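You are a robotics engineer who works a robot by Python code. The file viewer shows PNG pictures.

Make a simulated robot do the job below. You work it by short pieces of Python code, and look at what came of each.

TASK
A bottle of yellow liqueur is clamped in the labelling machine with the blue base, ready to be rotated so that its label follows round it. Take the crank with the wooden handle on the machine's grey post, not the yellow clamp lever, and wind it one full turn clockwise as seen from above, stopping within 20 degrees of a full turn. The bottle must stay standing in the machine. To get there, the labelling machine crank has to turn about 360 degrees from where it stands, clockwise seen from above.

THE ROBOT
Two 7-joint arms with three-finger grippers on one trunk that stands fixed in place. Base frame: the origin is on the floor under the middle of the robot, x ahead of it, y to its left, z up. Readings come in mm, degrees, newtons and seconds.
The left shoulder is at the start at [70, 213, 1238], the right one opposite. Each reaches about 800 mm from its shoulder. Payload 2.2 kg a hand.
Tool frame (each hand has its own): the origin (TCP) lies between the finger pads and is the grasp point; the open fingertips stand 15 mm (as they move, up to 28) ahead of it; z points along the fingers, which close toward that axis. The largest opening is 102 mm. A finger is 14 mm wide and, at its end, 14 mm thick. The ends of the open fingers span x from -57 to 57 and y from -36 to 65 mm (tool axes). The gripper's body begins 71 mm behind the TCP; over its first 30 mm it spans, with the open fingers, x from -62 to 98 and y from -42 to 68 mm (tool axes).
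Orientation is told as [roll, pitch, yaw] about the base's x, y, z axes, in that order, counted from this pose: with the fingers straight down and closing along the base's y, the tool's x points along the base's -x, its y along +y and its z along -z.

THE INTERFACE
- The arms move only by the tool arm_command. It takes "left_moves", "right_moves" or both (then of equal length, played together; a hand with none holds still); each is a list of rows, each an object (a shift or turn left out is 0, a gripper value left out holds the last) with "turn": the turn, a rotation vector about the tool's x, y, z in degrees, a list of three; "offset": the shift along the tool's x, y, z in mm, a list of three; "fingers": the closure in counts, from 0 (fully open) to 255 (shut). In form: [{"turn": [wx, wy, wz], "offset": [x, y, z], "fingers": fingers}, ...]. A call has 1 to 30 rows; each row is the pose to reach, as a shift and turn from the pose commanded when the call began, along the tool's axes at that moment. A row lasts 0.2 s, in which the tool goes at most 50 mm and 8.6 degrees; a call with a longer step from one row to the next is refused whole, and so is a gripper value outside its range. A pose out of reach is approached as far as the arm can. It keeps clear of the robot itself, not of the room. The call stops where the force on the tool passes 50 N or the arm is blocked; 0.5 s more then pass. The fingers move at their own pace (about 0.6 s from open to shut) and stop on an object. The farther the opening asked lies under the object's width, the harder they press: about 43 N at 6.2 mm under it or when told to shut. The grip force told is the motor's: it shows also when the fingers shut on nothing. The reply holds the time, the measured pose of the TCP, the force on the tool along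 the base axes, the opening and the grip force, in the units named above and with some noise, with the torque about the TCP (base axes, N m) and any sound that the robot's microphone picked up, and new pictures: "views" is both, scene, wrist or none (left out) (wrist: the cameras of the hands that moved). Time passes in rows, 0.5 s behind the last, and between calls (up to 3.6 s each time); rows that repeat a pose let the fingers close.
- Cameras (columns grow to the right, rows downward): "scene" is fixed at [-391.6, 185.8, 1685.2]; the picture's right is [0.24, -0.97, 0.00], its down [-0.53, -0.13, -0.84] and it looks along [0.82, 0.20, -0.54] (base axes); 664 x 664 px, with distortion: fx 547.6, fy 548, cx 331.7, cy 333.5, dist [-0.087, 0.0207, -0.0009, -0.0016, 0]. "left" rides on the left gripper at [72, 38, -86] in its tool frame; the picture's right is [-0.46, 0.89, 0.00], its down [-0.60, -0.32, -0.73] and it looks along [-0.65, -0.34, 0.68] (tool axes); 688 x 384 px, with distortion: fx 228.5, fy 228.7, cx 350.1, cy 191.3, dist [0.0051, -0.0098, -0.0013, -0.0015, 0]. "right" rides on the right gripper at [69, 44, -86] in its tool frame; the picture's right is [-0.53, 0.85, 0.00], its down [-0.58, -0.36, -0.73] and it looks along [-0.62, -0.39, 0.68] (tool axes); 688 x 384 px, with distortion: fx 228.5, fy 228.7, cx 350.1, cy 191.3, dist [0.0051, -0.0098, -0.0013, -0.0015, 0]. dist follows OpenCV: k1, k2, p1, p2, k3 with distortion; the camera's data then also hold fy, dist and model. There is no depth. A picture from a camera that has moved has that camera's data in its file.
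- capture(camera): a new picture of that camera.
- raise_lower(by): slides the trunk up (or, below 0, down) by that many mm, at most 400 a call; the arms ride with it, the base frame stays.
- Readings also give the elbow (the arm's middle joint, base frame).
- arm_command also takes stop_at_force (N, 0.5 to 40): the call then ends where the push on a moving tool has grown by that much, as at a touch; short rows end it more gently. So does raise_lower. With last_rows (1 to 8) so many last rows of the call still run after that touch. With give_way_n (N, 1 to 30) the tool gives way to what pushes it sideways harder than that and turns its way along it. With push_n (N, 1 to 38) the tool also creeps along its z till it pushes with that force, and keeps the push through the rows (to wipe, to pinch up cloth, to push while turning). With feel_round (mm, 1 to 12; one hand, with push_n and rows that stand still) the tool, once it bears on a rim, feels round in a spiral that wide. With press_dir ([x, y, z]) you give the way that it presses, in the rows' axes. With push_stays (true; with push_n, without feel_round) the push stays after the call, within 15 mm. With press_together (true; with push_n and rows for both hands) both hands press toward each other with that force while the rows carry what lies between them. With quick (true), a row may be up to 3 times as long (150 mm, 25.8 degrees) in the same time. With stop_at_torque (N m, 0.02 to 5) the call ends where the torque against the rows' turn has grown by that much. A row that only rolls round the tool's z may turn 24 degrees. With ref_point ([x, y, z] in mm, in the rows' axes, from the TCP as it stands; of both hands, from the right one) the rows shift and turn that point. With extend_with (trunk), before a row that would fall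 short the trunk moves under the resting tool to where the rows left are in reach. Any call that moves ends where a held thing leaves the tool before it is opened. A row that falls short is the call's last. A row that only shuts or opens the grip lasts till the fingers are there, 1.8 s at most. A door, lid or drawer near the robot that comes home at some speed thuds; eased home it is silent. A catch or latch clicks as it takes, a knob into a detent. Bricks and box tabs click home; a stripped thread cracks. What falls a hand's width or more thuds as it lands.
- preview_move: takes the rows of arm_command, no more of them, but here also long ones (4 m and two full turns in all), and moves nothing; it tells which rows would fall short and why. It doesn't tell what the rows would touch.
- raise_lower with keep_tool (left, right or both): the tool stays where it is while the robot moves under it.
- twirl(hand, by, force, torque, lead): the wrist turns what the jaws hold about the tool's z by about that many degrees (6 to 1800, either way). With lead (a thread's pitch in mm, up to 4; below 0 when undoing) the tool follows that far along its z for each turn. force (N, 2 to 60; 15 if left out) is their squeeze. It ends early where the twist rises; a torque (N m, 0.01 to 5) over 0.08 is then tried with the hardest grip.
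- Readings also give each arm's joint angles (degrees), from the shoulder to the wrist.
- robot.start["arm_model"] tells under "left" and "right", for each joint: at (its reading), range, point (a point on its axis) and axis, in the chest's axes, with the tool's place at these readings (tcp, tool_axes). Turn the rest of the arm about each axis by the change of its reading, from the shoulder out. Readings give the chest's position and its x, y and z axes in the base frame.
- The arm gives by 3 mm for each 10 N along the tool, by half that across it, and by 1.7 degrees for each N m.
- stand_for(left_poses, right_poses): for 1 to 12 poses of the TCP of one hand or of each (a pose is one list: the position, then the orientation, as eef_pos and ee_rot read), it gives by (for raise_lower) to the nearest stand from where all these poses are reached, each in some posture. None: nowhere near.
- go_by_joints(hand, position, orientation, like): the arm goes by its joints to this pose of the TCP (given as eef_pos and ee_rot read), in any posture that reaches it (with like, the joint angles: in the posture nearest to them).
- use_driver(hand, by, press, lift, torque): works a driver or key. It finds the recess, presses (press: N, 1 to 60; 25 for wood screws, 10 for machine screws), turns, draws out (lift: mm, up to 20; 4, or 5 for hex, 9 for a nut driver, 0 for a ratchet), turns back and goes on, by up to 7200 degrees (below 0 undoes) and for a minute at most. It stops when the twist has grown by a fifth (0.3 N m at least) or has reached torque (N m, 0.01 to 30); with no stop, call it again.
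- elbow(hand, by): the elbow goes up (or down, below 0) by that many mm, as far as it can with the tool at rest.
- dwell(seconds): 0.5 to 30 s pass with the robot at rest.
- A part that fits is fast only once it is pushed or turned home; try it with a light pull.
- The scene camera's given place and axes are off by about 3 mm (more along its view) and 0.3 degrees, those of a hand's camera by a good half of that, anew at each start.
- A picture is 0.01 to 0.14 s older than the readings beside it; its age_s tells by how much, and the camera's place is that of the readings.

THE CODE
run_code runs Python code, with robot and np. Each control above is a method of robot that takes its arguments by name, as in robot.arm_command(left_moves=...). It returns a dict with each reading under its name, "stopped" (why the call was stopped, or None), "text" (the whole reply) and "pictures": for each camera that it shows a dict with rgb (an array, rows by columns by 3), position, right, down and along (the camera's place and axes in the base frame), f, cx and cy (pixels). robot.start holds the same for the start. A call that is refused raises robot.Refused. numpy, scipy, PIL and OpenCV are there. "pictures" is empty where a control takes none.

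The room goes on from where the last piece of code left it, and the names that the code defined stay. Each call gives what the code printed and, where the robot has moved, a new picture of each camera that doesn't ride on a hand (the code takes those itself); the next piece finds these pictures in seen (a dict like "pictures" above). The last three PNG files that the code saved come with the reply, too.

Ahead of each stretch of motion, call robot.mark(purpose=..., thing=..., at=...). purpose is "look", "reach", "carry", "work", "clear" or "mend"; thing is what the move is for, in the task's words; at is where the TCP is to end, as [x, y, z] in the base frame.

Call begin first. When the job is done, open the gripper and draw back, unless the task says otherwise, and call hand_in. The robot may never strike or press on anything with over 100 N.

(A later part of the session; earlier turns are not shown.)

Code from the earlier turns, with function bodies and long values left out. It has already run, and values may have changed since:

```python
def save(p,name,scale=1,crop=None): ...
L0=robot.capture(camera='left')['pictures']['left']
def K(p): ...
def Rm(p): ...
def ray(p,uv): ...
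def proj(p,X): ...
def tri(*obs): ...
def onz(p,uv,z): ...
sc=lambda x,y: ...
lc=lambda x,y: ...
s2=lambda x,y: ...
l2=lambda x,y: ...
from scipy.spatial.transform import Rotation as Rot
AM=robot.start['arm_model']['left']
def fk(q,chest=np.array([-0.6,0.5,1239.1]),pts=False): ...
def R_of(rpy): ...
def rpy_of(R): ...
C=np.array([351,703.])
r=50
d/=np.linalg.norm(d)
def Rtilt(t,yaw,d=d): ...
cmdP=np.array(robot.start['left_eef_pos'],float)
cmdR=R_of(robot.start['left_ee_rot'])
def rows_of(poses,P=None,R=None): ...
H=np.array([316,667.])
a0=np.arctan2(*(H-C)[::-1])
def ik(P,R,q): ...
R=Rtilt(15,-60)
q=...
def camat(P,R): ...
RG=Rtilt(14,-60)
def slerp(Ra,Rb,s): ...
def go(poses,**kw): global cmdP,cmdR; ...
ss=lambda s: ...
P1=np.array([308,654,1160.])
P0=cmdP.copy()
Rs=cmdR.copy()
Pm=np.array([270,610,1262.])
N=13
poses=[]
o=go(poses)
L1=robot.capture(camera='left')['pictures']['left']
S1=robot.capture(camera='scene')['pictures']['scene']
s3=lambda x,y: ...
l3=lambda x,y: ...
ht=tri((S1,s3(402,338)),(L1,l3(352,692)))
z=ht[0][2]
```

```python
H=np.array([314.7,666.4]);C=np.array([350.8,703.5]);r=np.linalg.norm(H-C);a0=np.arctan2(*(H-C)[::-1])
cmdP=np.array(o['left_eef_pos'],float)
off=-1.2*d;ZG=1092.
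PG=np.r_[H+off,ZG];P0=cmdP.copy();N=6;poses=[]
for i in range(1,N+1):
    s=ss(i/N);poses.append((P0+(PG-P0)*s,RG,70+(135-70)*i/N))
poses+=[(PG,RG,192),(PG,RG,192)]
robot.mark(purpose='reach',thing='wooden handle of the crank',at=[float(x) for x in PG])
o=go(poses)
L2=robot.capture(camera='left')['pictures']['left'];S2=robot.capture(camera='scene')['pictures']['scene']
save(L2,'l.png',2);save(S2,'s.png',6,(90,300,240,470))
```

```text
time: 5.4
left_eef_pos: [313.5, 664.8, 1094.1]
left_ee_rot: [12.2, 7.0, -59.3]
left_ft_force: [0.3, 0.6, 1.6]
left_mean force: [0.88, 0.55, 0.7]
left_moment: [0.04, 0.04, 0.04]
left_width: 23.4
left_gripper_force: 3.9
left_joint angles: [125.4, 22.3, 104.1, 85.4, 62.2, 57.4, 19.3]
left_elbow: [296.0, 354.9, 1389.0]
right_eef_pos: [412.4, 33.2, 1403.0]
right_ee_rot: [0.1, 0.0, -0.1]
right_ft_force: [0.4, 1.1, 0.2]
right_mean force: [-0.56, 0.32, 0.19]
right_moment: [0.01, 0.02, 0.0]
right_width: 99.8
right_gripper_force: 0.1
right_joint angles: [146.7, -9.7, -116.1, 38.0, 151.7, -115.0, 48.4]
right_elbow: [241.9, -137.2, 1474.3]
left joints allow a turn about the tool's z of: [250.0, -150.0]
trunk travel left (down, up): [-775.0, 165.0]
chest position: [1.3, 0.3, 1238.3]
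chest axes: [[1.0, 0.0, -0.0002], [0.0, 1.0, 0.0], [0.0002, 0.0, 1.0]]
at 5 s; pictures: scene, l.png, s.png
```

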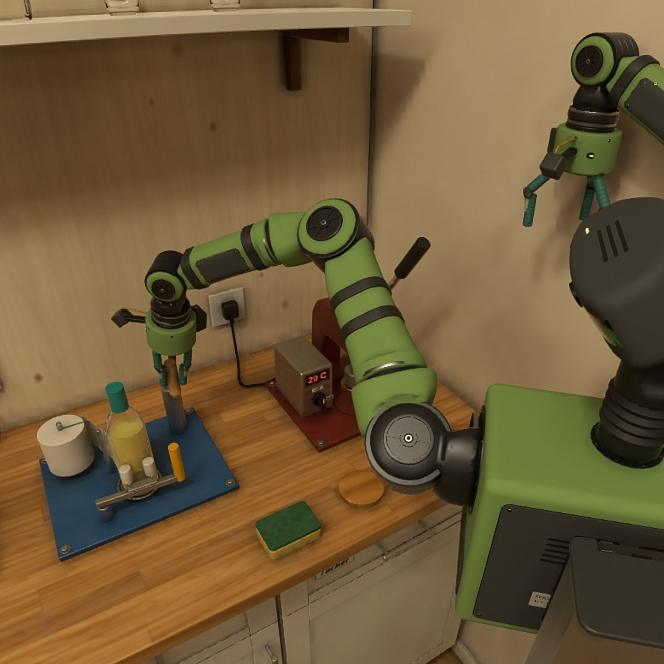

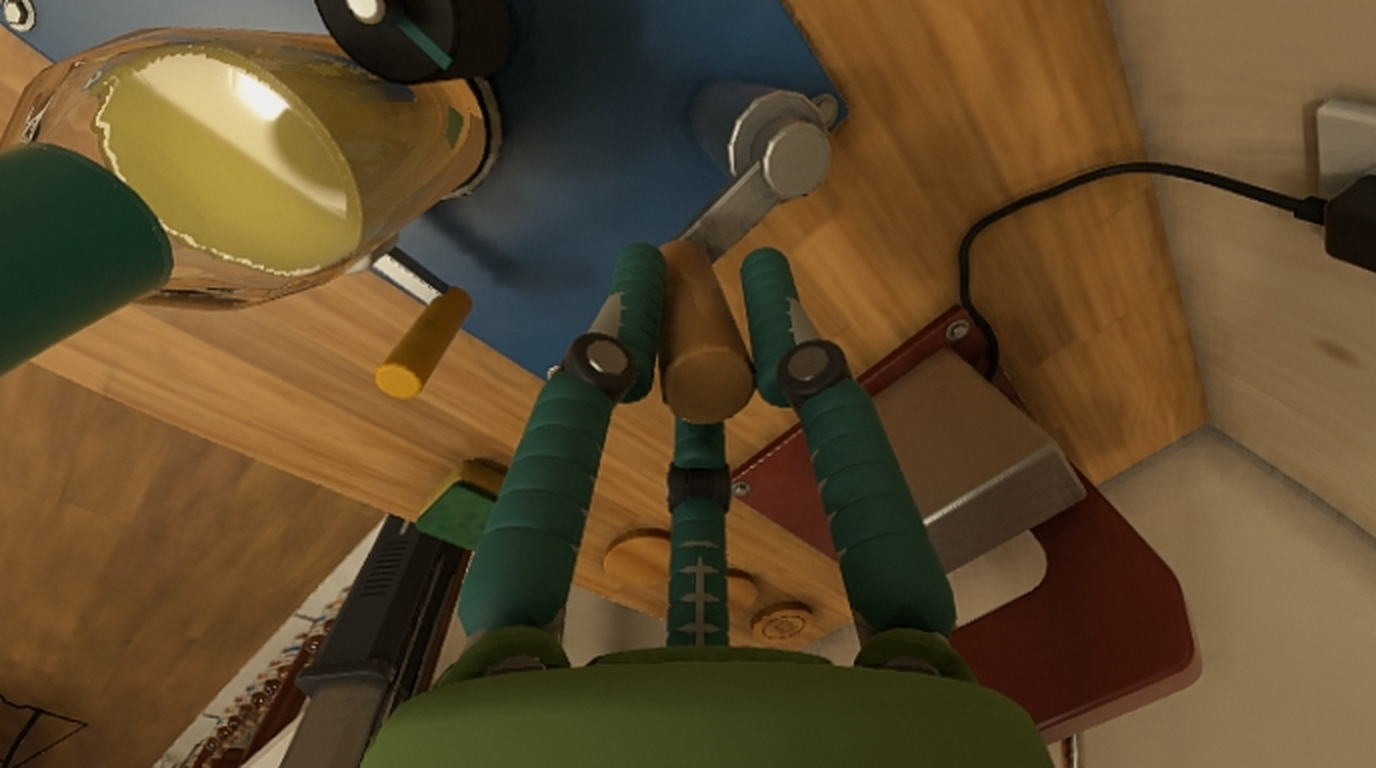

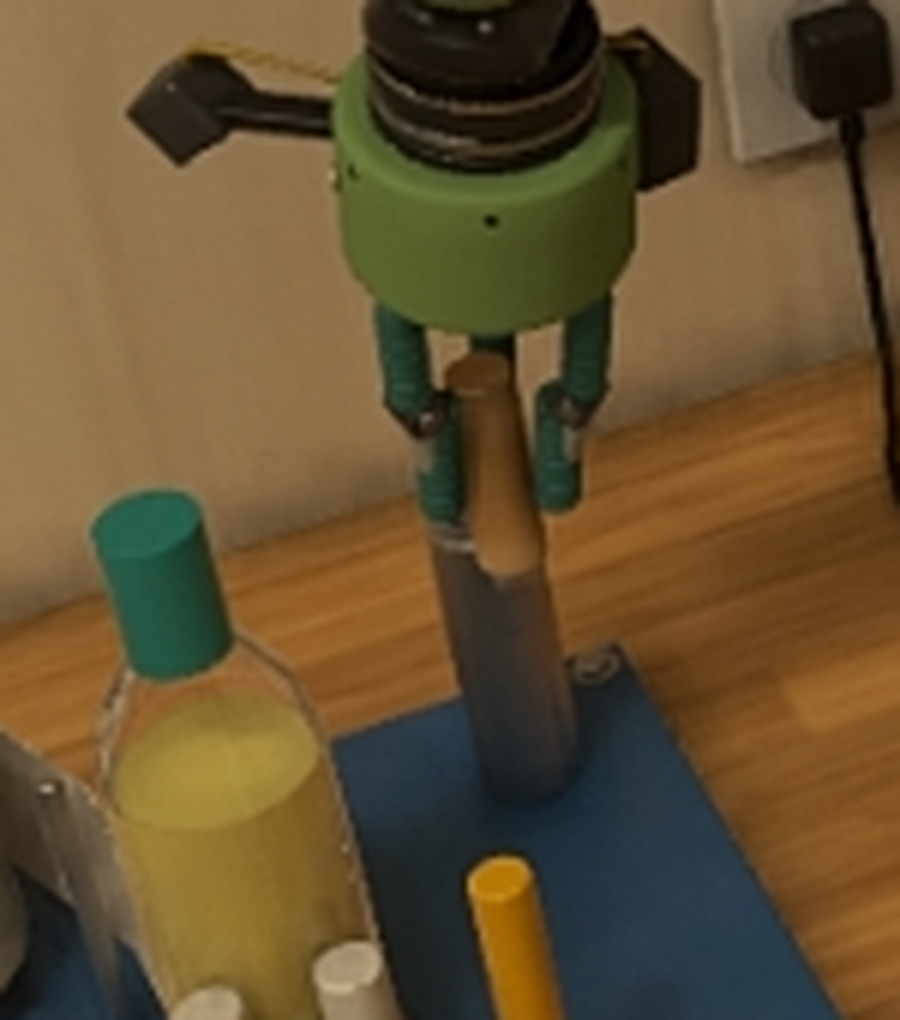

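```python
def circ(deg):
    a=a0-np.radians(deg);return np.r_[C+r*np.array([np.cos(a),np.sin(a)])+off,ZG]
angs=[2,7,15,25,37,49,61,73,85,97,108,116,120]
robot.mark(purpose='work',thing='labelling machine crank',at=[float(x) for x in circ(360)])
o=go([(circ(a),RG,200) for a in angs])
print(circ(120))
L3=robot.capture(camera='left')['pictures']['left'];S3=robot.capture(camera='scene')['pictures']['scene']
save(L3,'l.png',2);save(S3,'s.png',4,(20,280,260,570))
```

```text
time: 8.7
left_eef_pos: [329.2, 746.0, 1096.1]
left_ee_rot: [11.0, 6.6, -59.5]
left_ft_force: [-4.2, -8.8, 3.1]
left_moment: [-0.5, 0.3, -0.22]
left_width: 22.8
left_gripper_force: 20.6
left_joint angles: [117.3, 40.9, 103.6, 49.3, 58.9, 69.6, 33.8]
left_elbow: [258.5, 431.6, 1328.2]
right_eef_pos: [411.2, 32.5, 1404.0]
right_ee_rot: [0.2, -0.1, -0.1]
right_ft_force: [0.1, 0.8, 0.0]
right_moment: [-0.01, 0.01, 0.02]
right_width: 99.8
right_gripper_force: 0.1
right_joint angles: [146.7, -9.7, -116.1, 38.0, 151.6, -114.9, 48.4]
right_elbow: [241.9, -137.2, 1474.3]
left joints allow a turn about the tool's z of: [230.0, -140.0]
trunk travel left (down, up): [-775.0, 165.0]
chest position: [-0.5, -2.3, 1237.8]
chest axes: [[1.0, 0.0, 0.001], [0.0, 1.0, 0.0023], [-0.001, -0.0023, 1.0]]
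[ 336.12349     752.27254168 1092.        ]
at 9 s; pictures: scene, l.png, s.png
```

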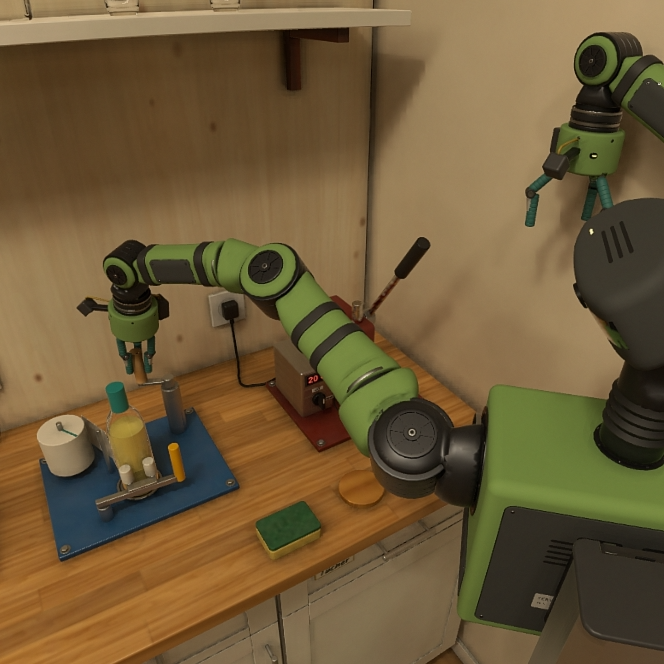

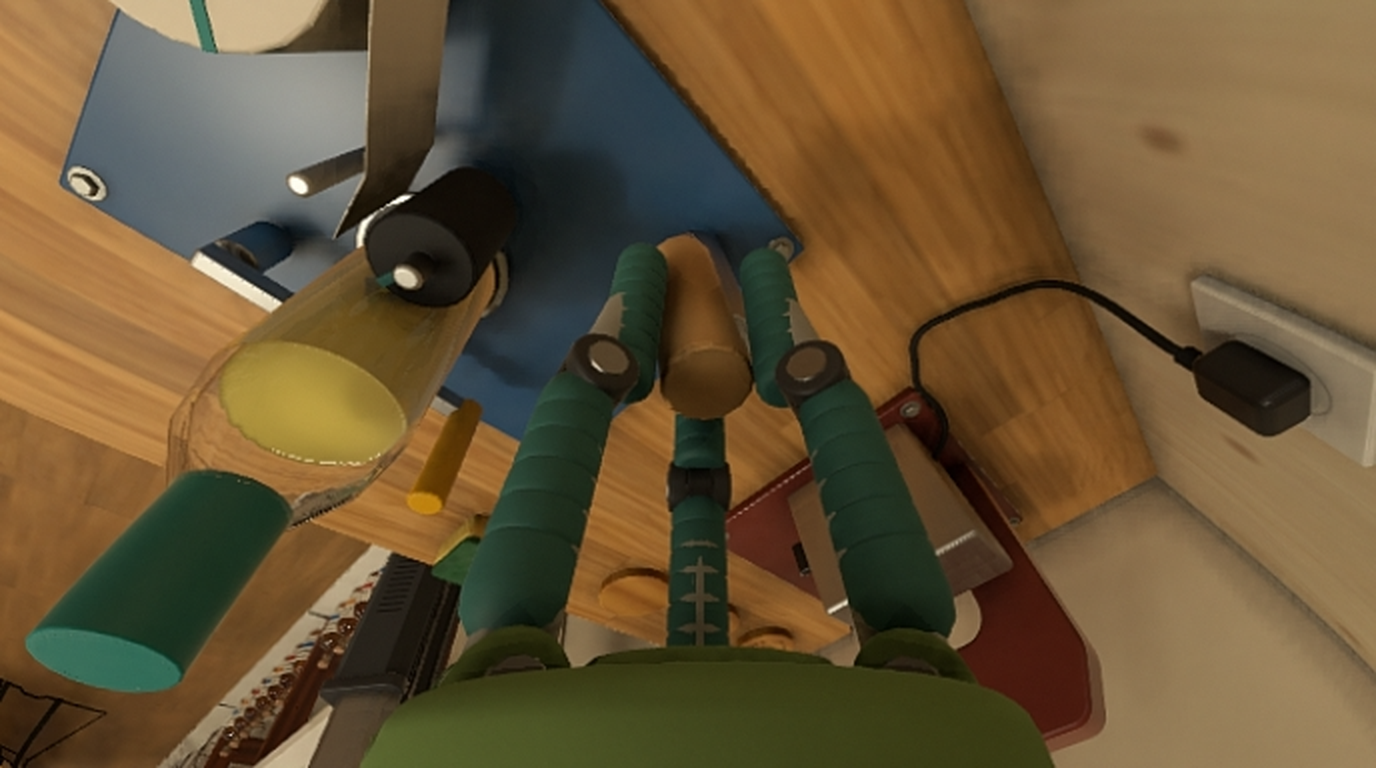

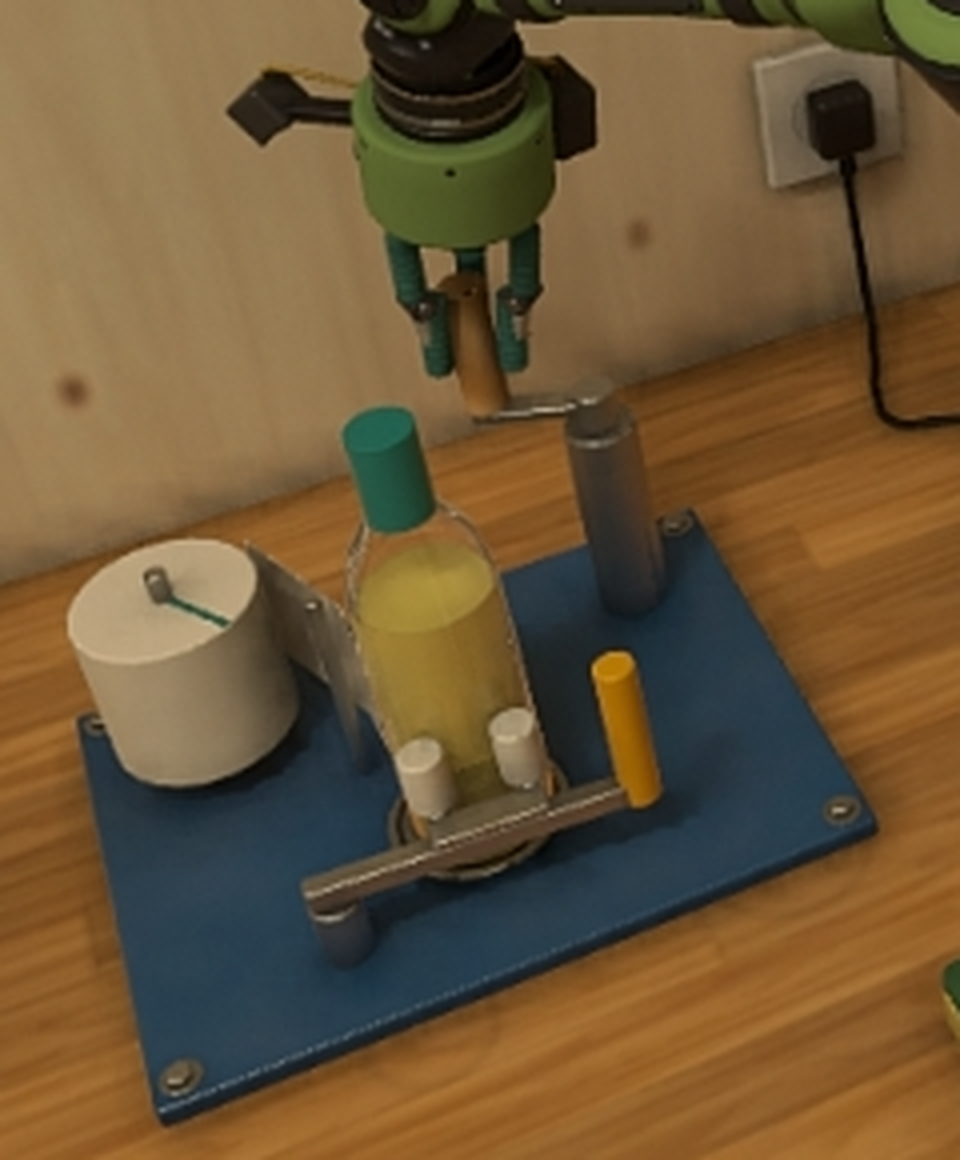

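```python
print('hub',tri((S1,s3(378,462)),(L1,l3(553,268)),(L2,lc(797,158))))
print('hub LL',tri((L1,l3(553,268)),(L2,lc(797,158))))
print('handle top L2',tri((S1,s3(402,338)),(L2,lc(708,384))), tri((L1,l3(352,692)),(L2,lc(708,384))))
s4=lambda x,y:(20+x/4-.5,280+y/4-.5)
print('handle now',tri((S3,s4(461,285)),(L3,lc(706,382))),onz(L3,lc(706,382),1107.3),onz(L2,lc(708,384),1107.3))
print('hub S3',onz(S3,s4(593,392),1038.4))
save(S3,'s.png',10,(115,340,200,420))
```

```text
hub (array([ 351.27079786,  703.36020485, 1038.37889795]), [1.1, 0.6, 0.7])
hub LL (array([ 351.4429377 ,  703.07820755, 1039.27320237]), [0.3, 0.3])
handle top L2 (array([ 314.52541104,  665.74065054, 1107.41460875]), [0.2, 0.2]) (array([ 314.68978114,  666.31853666, 1108.44269068]), [0.2, 0.2])
handle now (array([ 329.97810729,  746.66485668, 1107.9290201 ]), [0.7, 0.7]) [ 330.60509076  745.67639073 1107.3       ] [ 314.69334364  665.5053633  1107.3       ]
hub S3 [ 349.88423176  701.51582843 1038.4       ]
at 9 s; pictures: s.png
```

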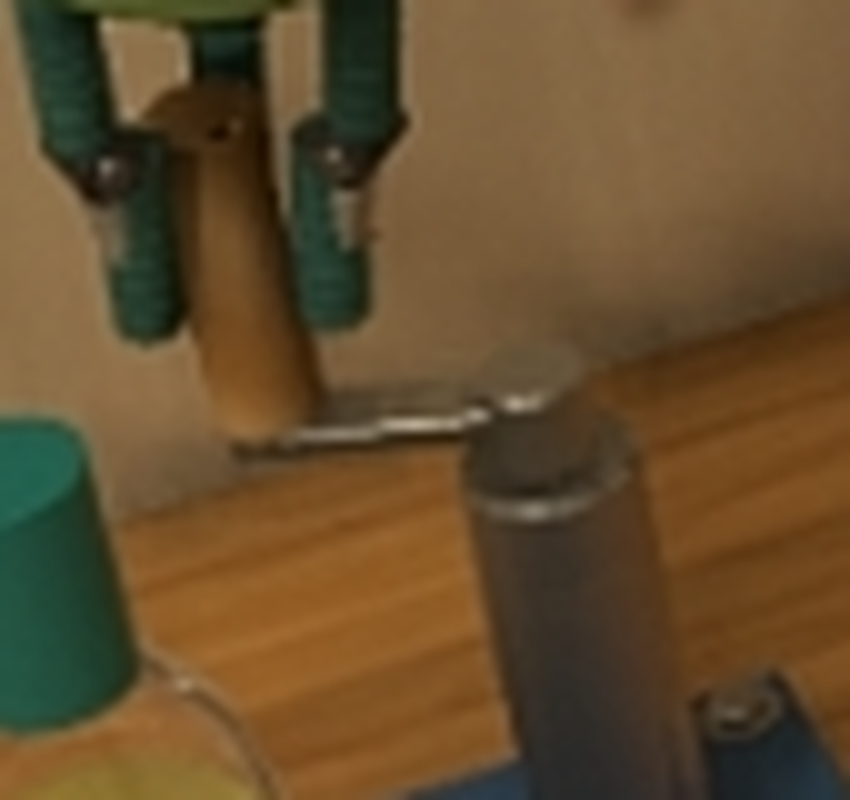

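```python
C=np.array([350.0,701.3]);r=49.8;a0=np.arctan2(*(H-C)[::-1]);off=np.array([-0.6,-1.0])
angs=[123,130]+list(np.linspace(140,344,18))+[354,361,365,366]
robot.mark(purpose='work',thing='labelling machine crank',at=[float(x) for x in circ(366)])
o=go([(circ(a),RG,200) for a in angs])
print(circ(366))
L4=robot.capture(camera='left')['pictures']['left'];S4=robot.capture(camera='scene')['pictures']['scene']
save(L4,'l.png',2);save(S4,'s.png',4,(20,280,260,570))
p=np.array(o['left_eef_pos'][:2])-off-C;print('angle from start',(np.degrees(a0-np.arctan2(p[1],p[0]))+180)%360-180,np.linalg.norm(p))
```

```text
time: 13.8
left_eef_pos: [311.4, 665.8, 1093.6]
left_ee_rot: [10.8, 7.3, -59.6]
left_ft_force: [3.5, -1.0, 0.5]
left_moment: [-0.05, 0.66, 0.02]
left_width: 23.5
left_gripper_force: 21.4
left_joint angles: [124.7, 23.0, 103.8, 84.3, 61.2, 58.2, 20.0]
left_elbow: [293.4, 353.4, 1383.1]
right_eef_pos: [415.3, 35.0, 1402.2]
right_ee_rot: [0.1, 0.1, -0.1]
right_ft_force: [-0.9, 0.5, -0.5]
right_moment: [0.0, 0.01, 0.02]
right_width: 99.8
right_gripper_force: 0.0
right_joint angles: [146.8, -9.4, -116.1, 38.8, 151.6, -114.5, 48.7]
right_elbow: [239.5, -135.4, 1479.0]
left joints allow a turn about the tool's z of: [240.0, -160.0]
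trunk travel left (down, up): [-775.0, 165.0]
chest position: [2.1, 1.0, 1239.7]
chest axes: [[1.0, 0.0, -0.0019], [0.0, 1.0, 0.0002], [0.0019, -0.0002, 1.0]]
[ 310.52018589  669.18087317 1092.        ]
angle from start 2.4373892259210663 51.32494520211395
at 14 s; pictures: scene, l.png, s.png
```

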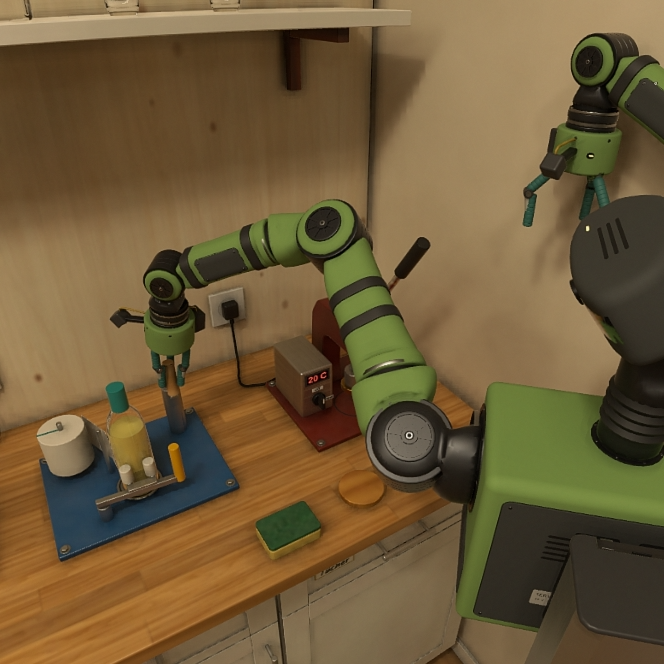

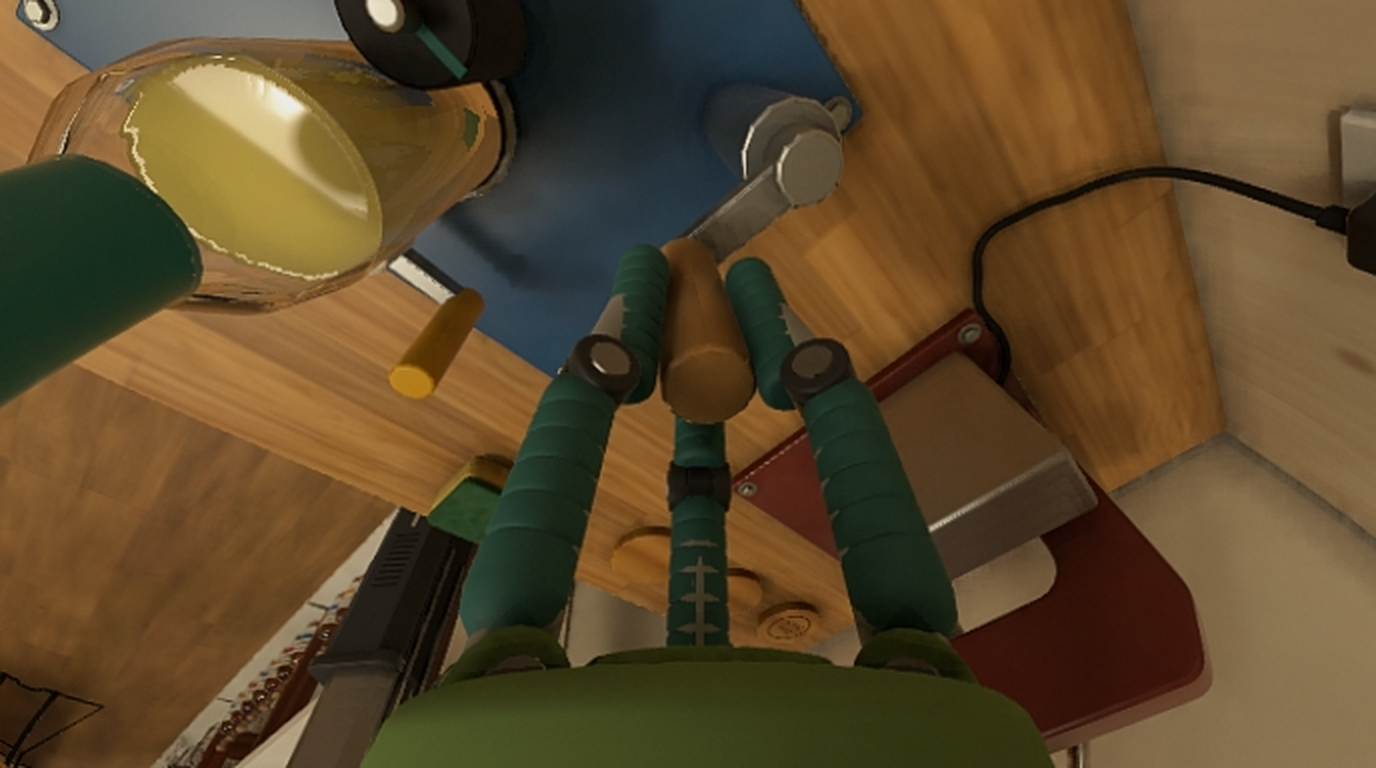

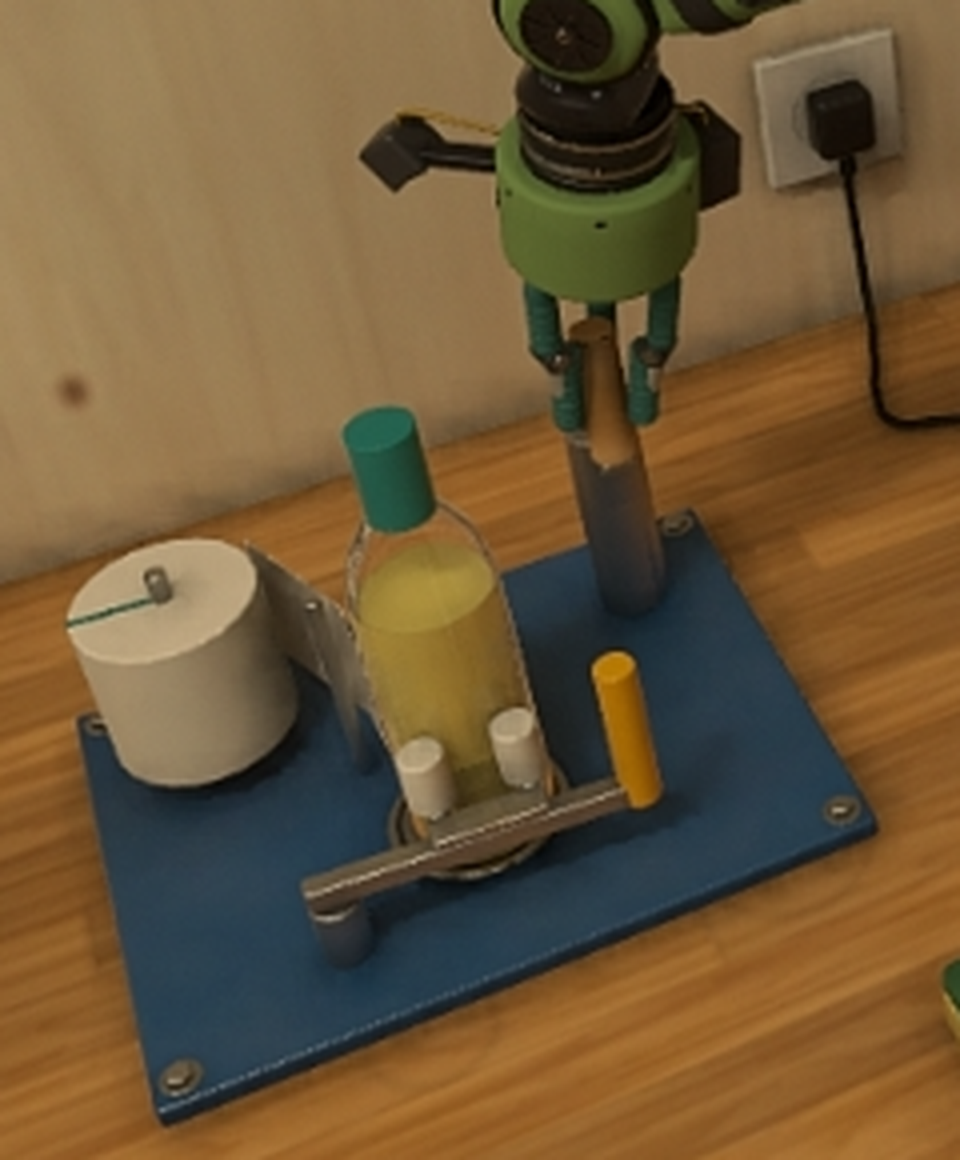

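```python
P0=cmdP.copy();PE=np.array([290,590,1230.]);Pm=P0+np.array([0,0,115.])
poses=[(P0,RG,110)]
N=8
for i in range(1,N+1):
    s=ss(i/N);poses.append(((1-s)**2*P0+2*s*(1-s)*Pm+s*s*PE,RG,110*(1-min(1,i/6))))
robot.mark(purpose='clear',thing='wooden handle of the crank',at=[float(x) for x in PE])
o=go(poses)
L5=robot.capture(camera='left')['pictures']['left'];S5=robot.capture(camera='scene')['pictures']['scene']
save(L5,'l.png',2);save(S5,'s.png',8,(120,320,230,445))
print(proj(L5,[[314.7,666.4,1107.5],[350.8,703,1038.4]])*2+1)
```

```text
time: 16.6
left_eef_pos: [288.6, 589.3, 1231.7]
left_ee_rot: [12.0, 7.1, -59.4]
left_ft_force: [0.6, -0.8, -1.0]
left_moment: [-0.01, 0.03, -0.02]
left_width: 100.2
left_gripper_force: 0.1
left_joint angles: [136.5, 4.3, 90.3, 95.6, 52.5, 71.5, 21.3]
left_elbow: [275.8, 265.7, 1455.7]
right_eef_pos: [411.9, 34.9, 1403.2]
right_ee_rot: [0.1, 0.0, -0.1]
right_ft_force: [0.0, 0.1, 0.2]
right_moment: [-0.02, 0.03, -0.01]
right_width: 99.8
right_gripper_force: 0.1
right_joint angles: [146.7, -9.7, -116.1, 38.0, 151.6, -115.0, 48.5]
right_elbow: [241.1, -140.7, 1476.8]
left joints allow a turn about the tool's z of: [230.0, -160.0]
trunk travel left (down, up): [-775.0, 165.0]
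chest position: [0.8, -0.4, 1238.2]
chest axes: [[1.0, 0.0, -0.0001], [0.0, 1.0, -0.0001], [0.0001, 0.0001, 1.0]]
[[733.25104943  14.66577537]
 [785.79683189 -67.00102634]]
at 17 s; pictures: scene, l.png, s.png
```

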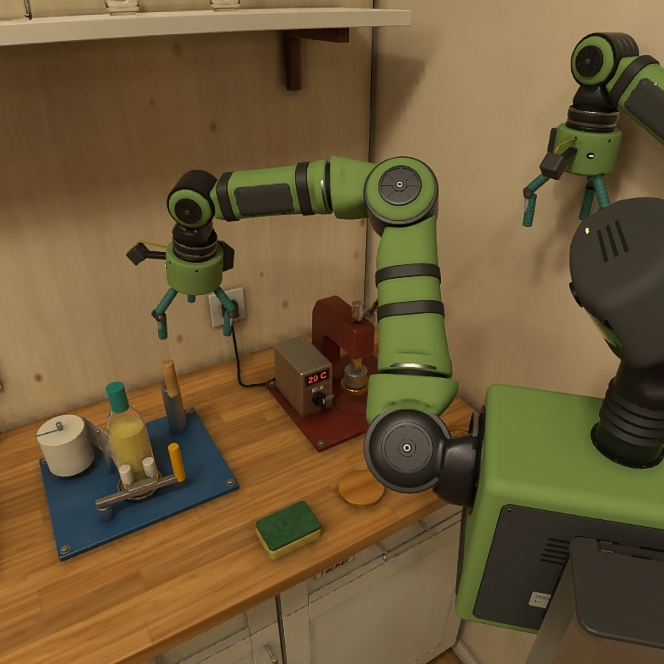

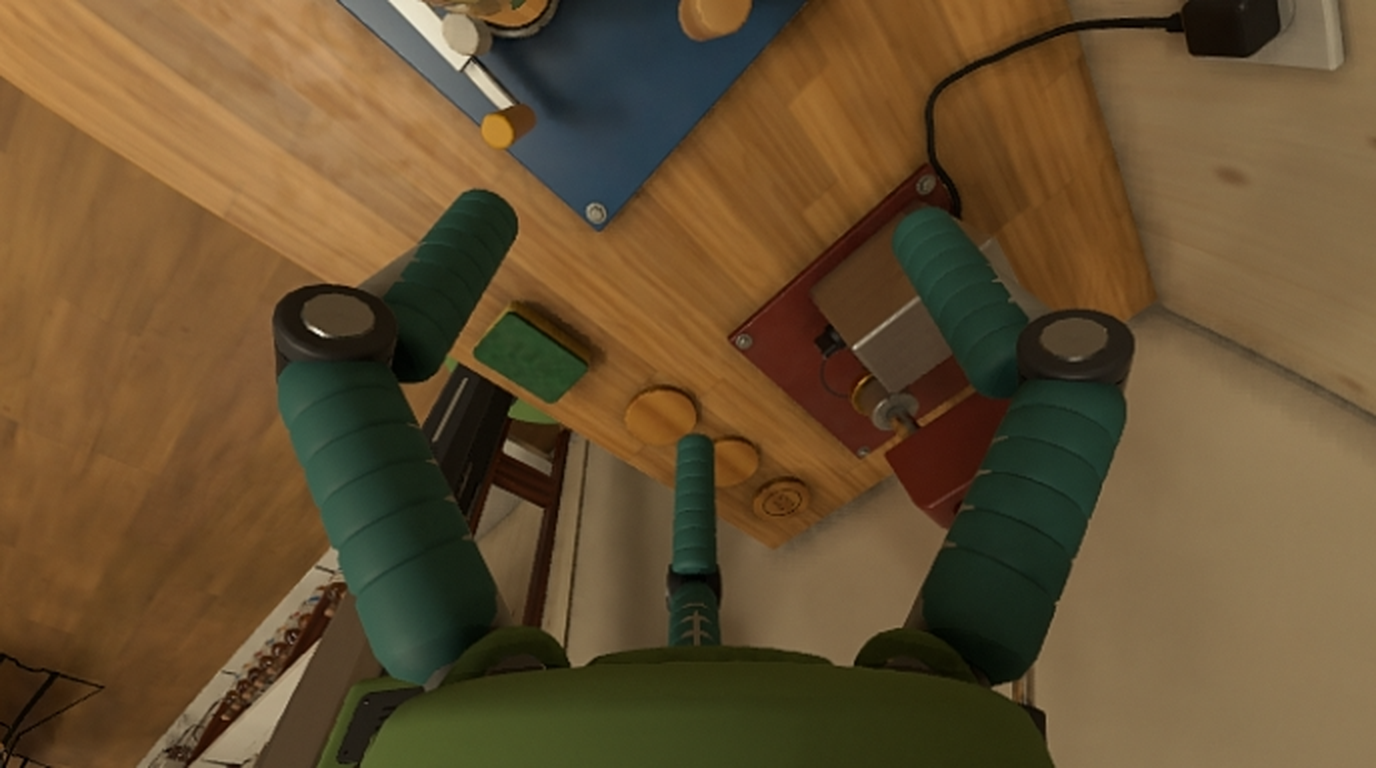

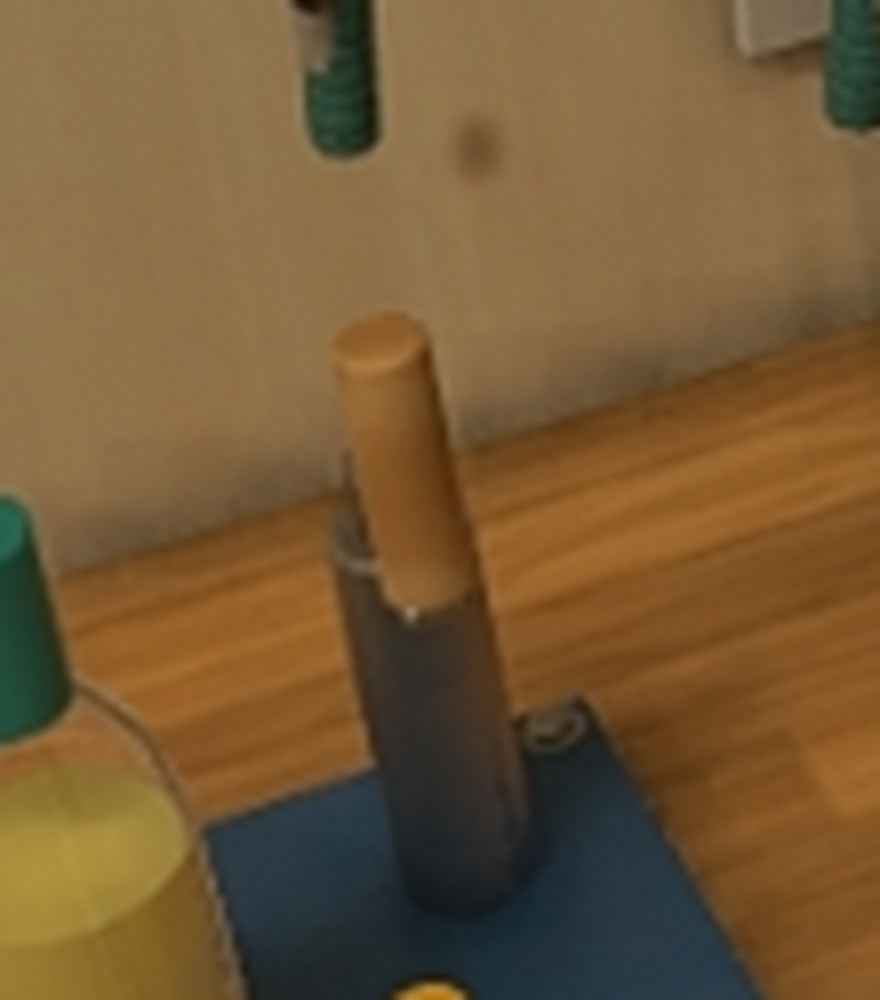

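```python
A=onz(S1,s3(402,338),1107.3)[:2]-C;B=onz(S5,s3(382,343),1107.3)[:2]-C
print(A,B,360+np.degrees(np.arctan2(A[1],A[0])-np.arctan2(B[1],B[0])))
```

```text
[-35.57602344 -35.44448496] [-38.4735618  -31.94038133] 365.194749918765
at 17 s; pictures: none, as the robot has not moved
```

Request:
hand_in()

```text
Handed in.
```

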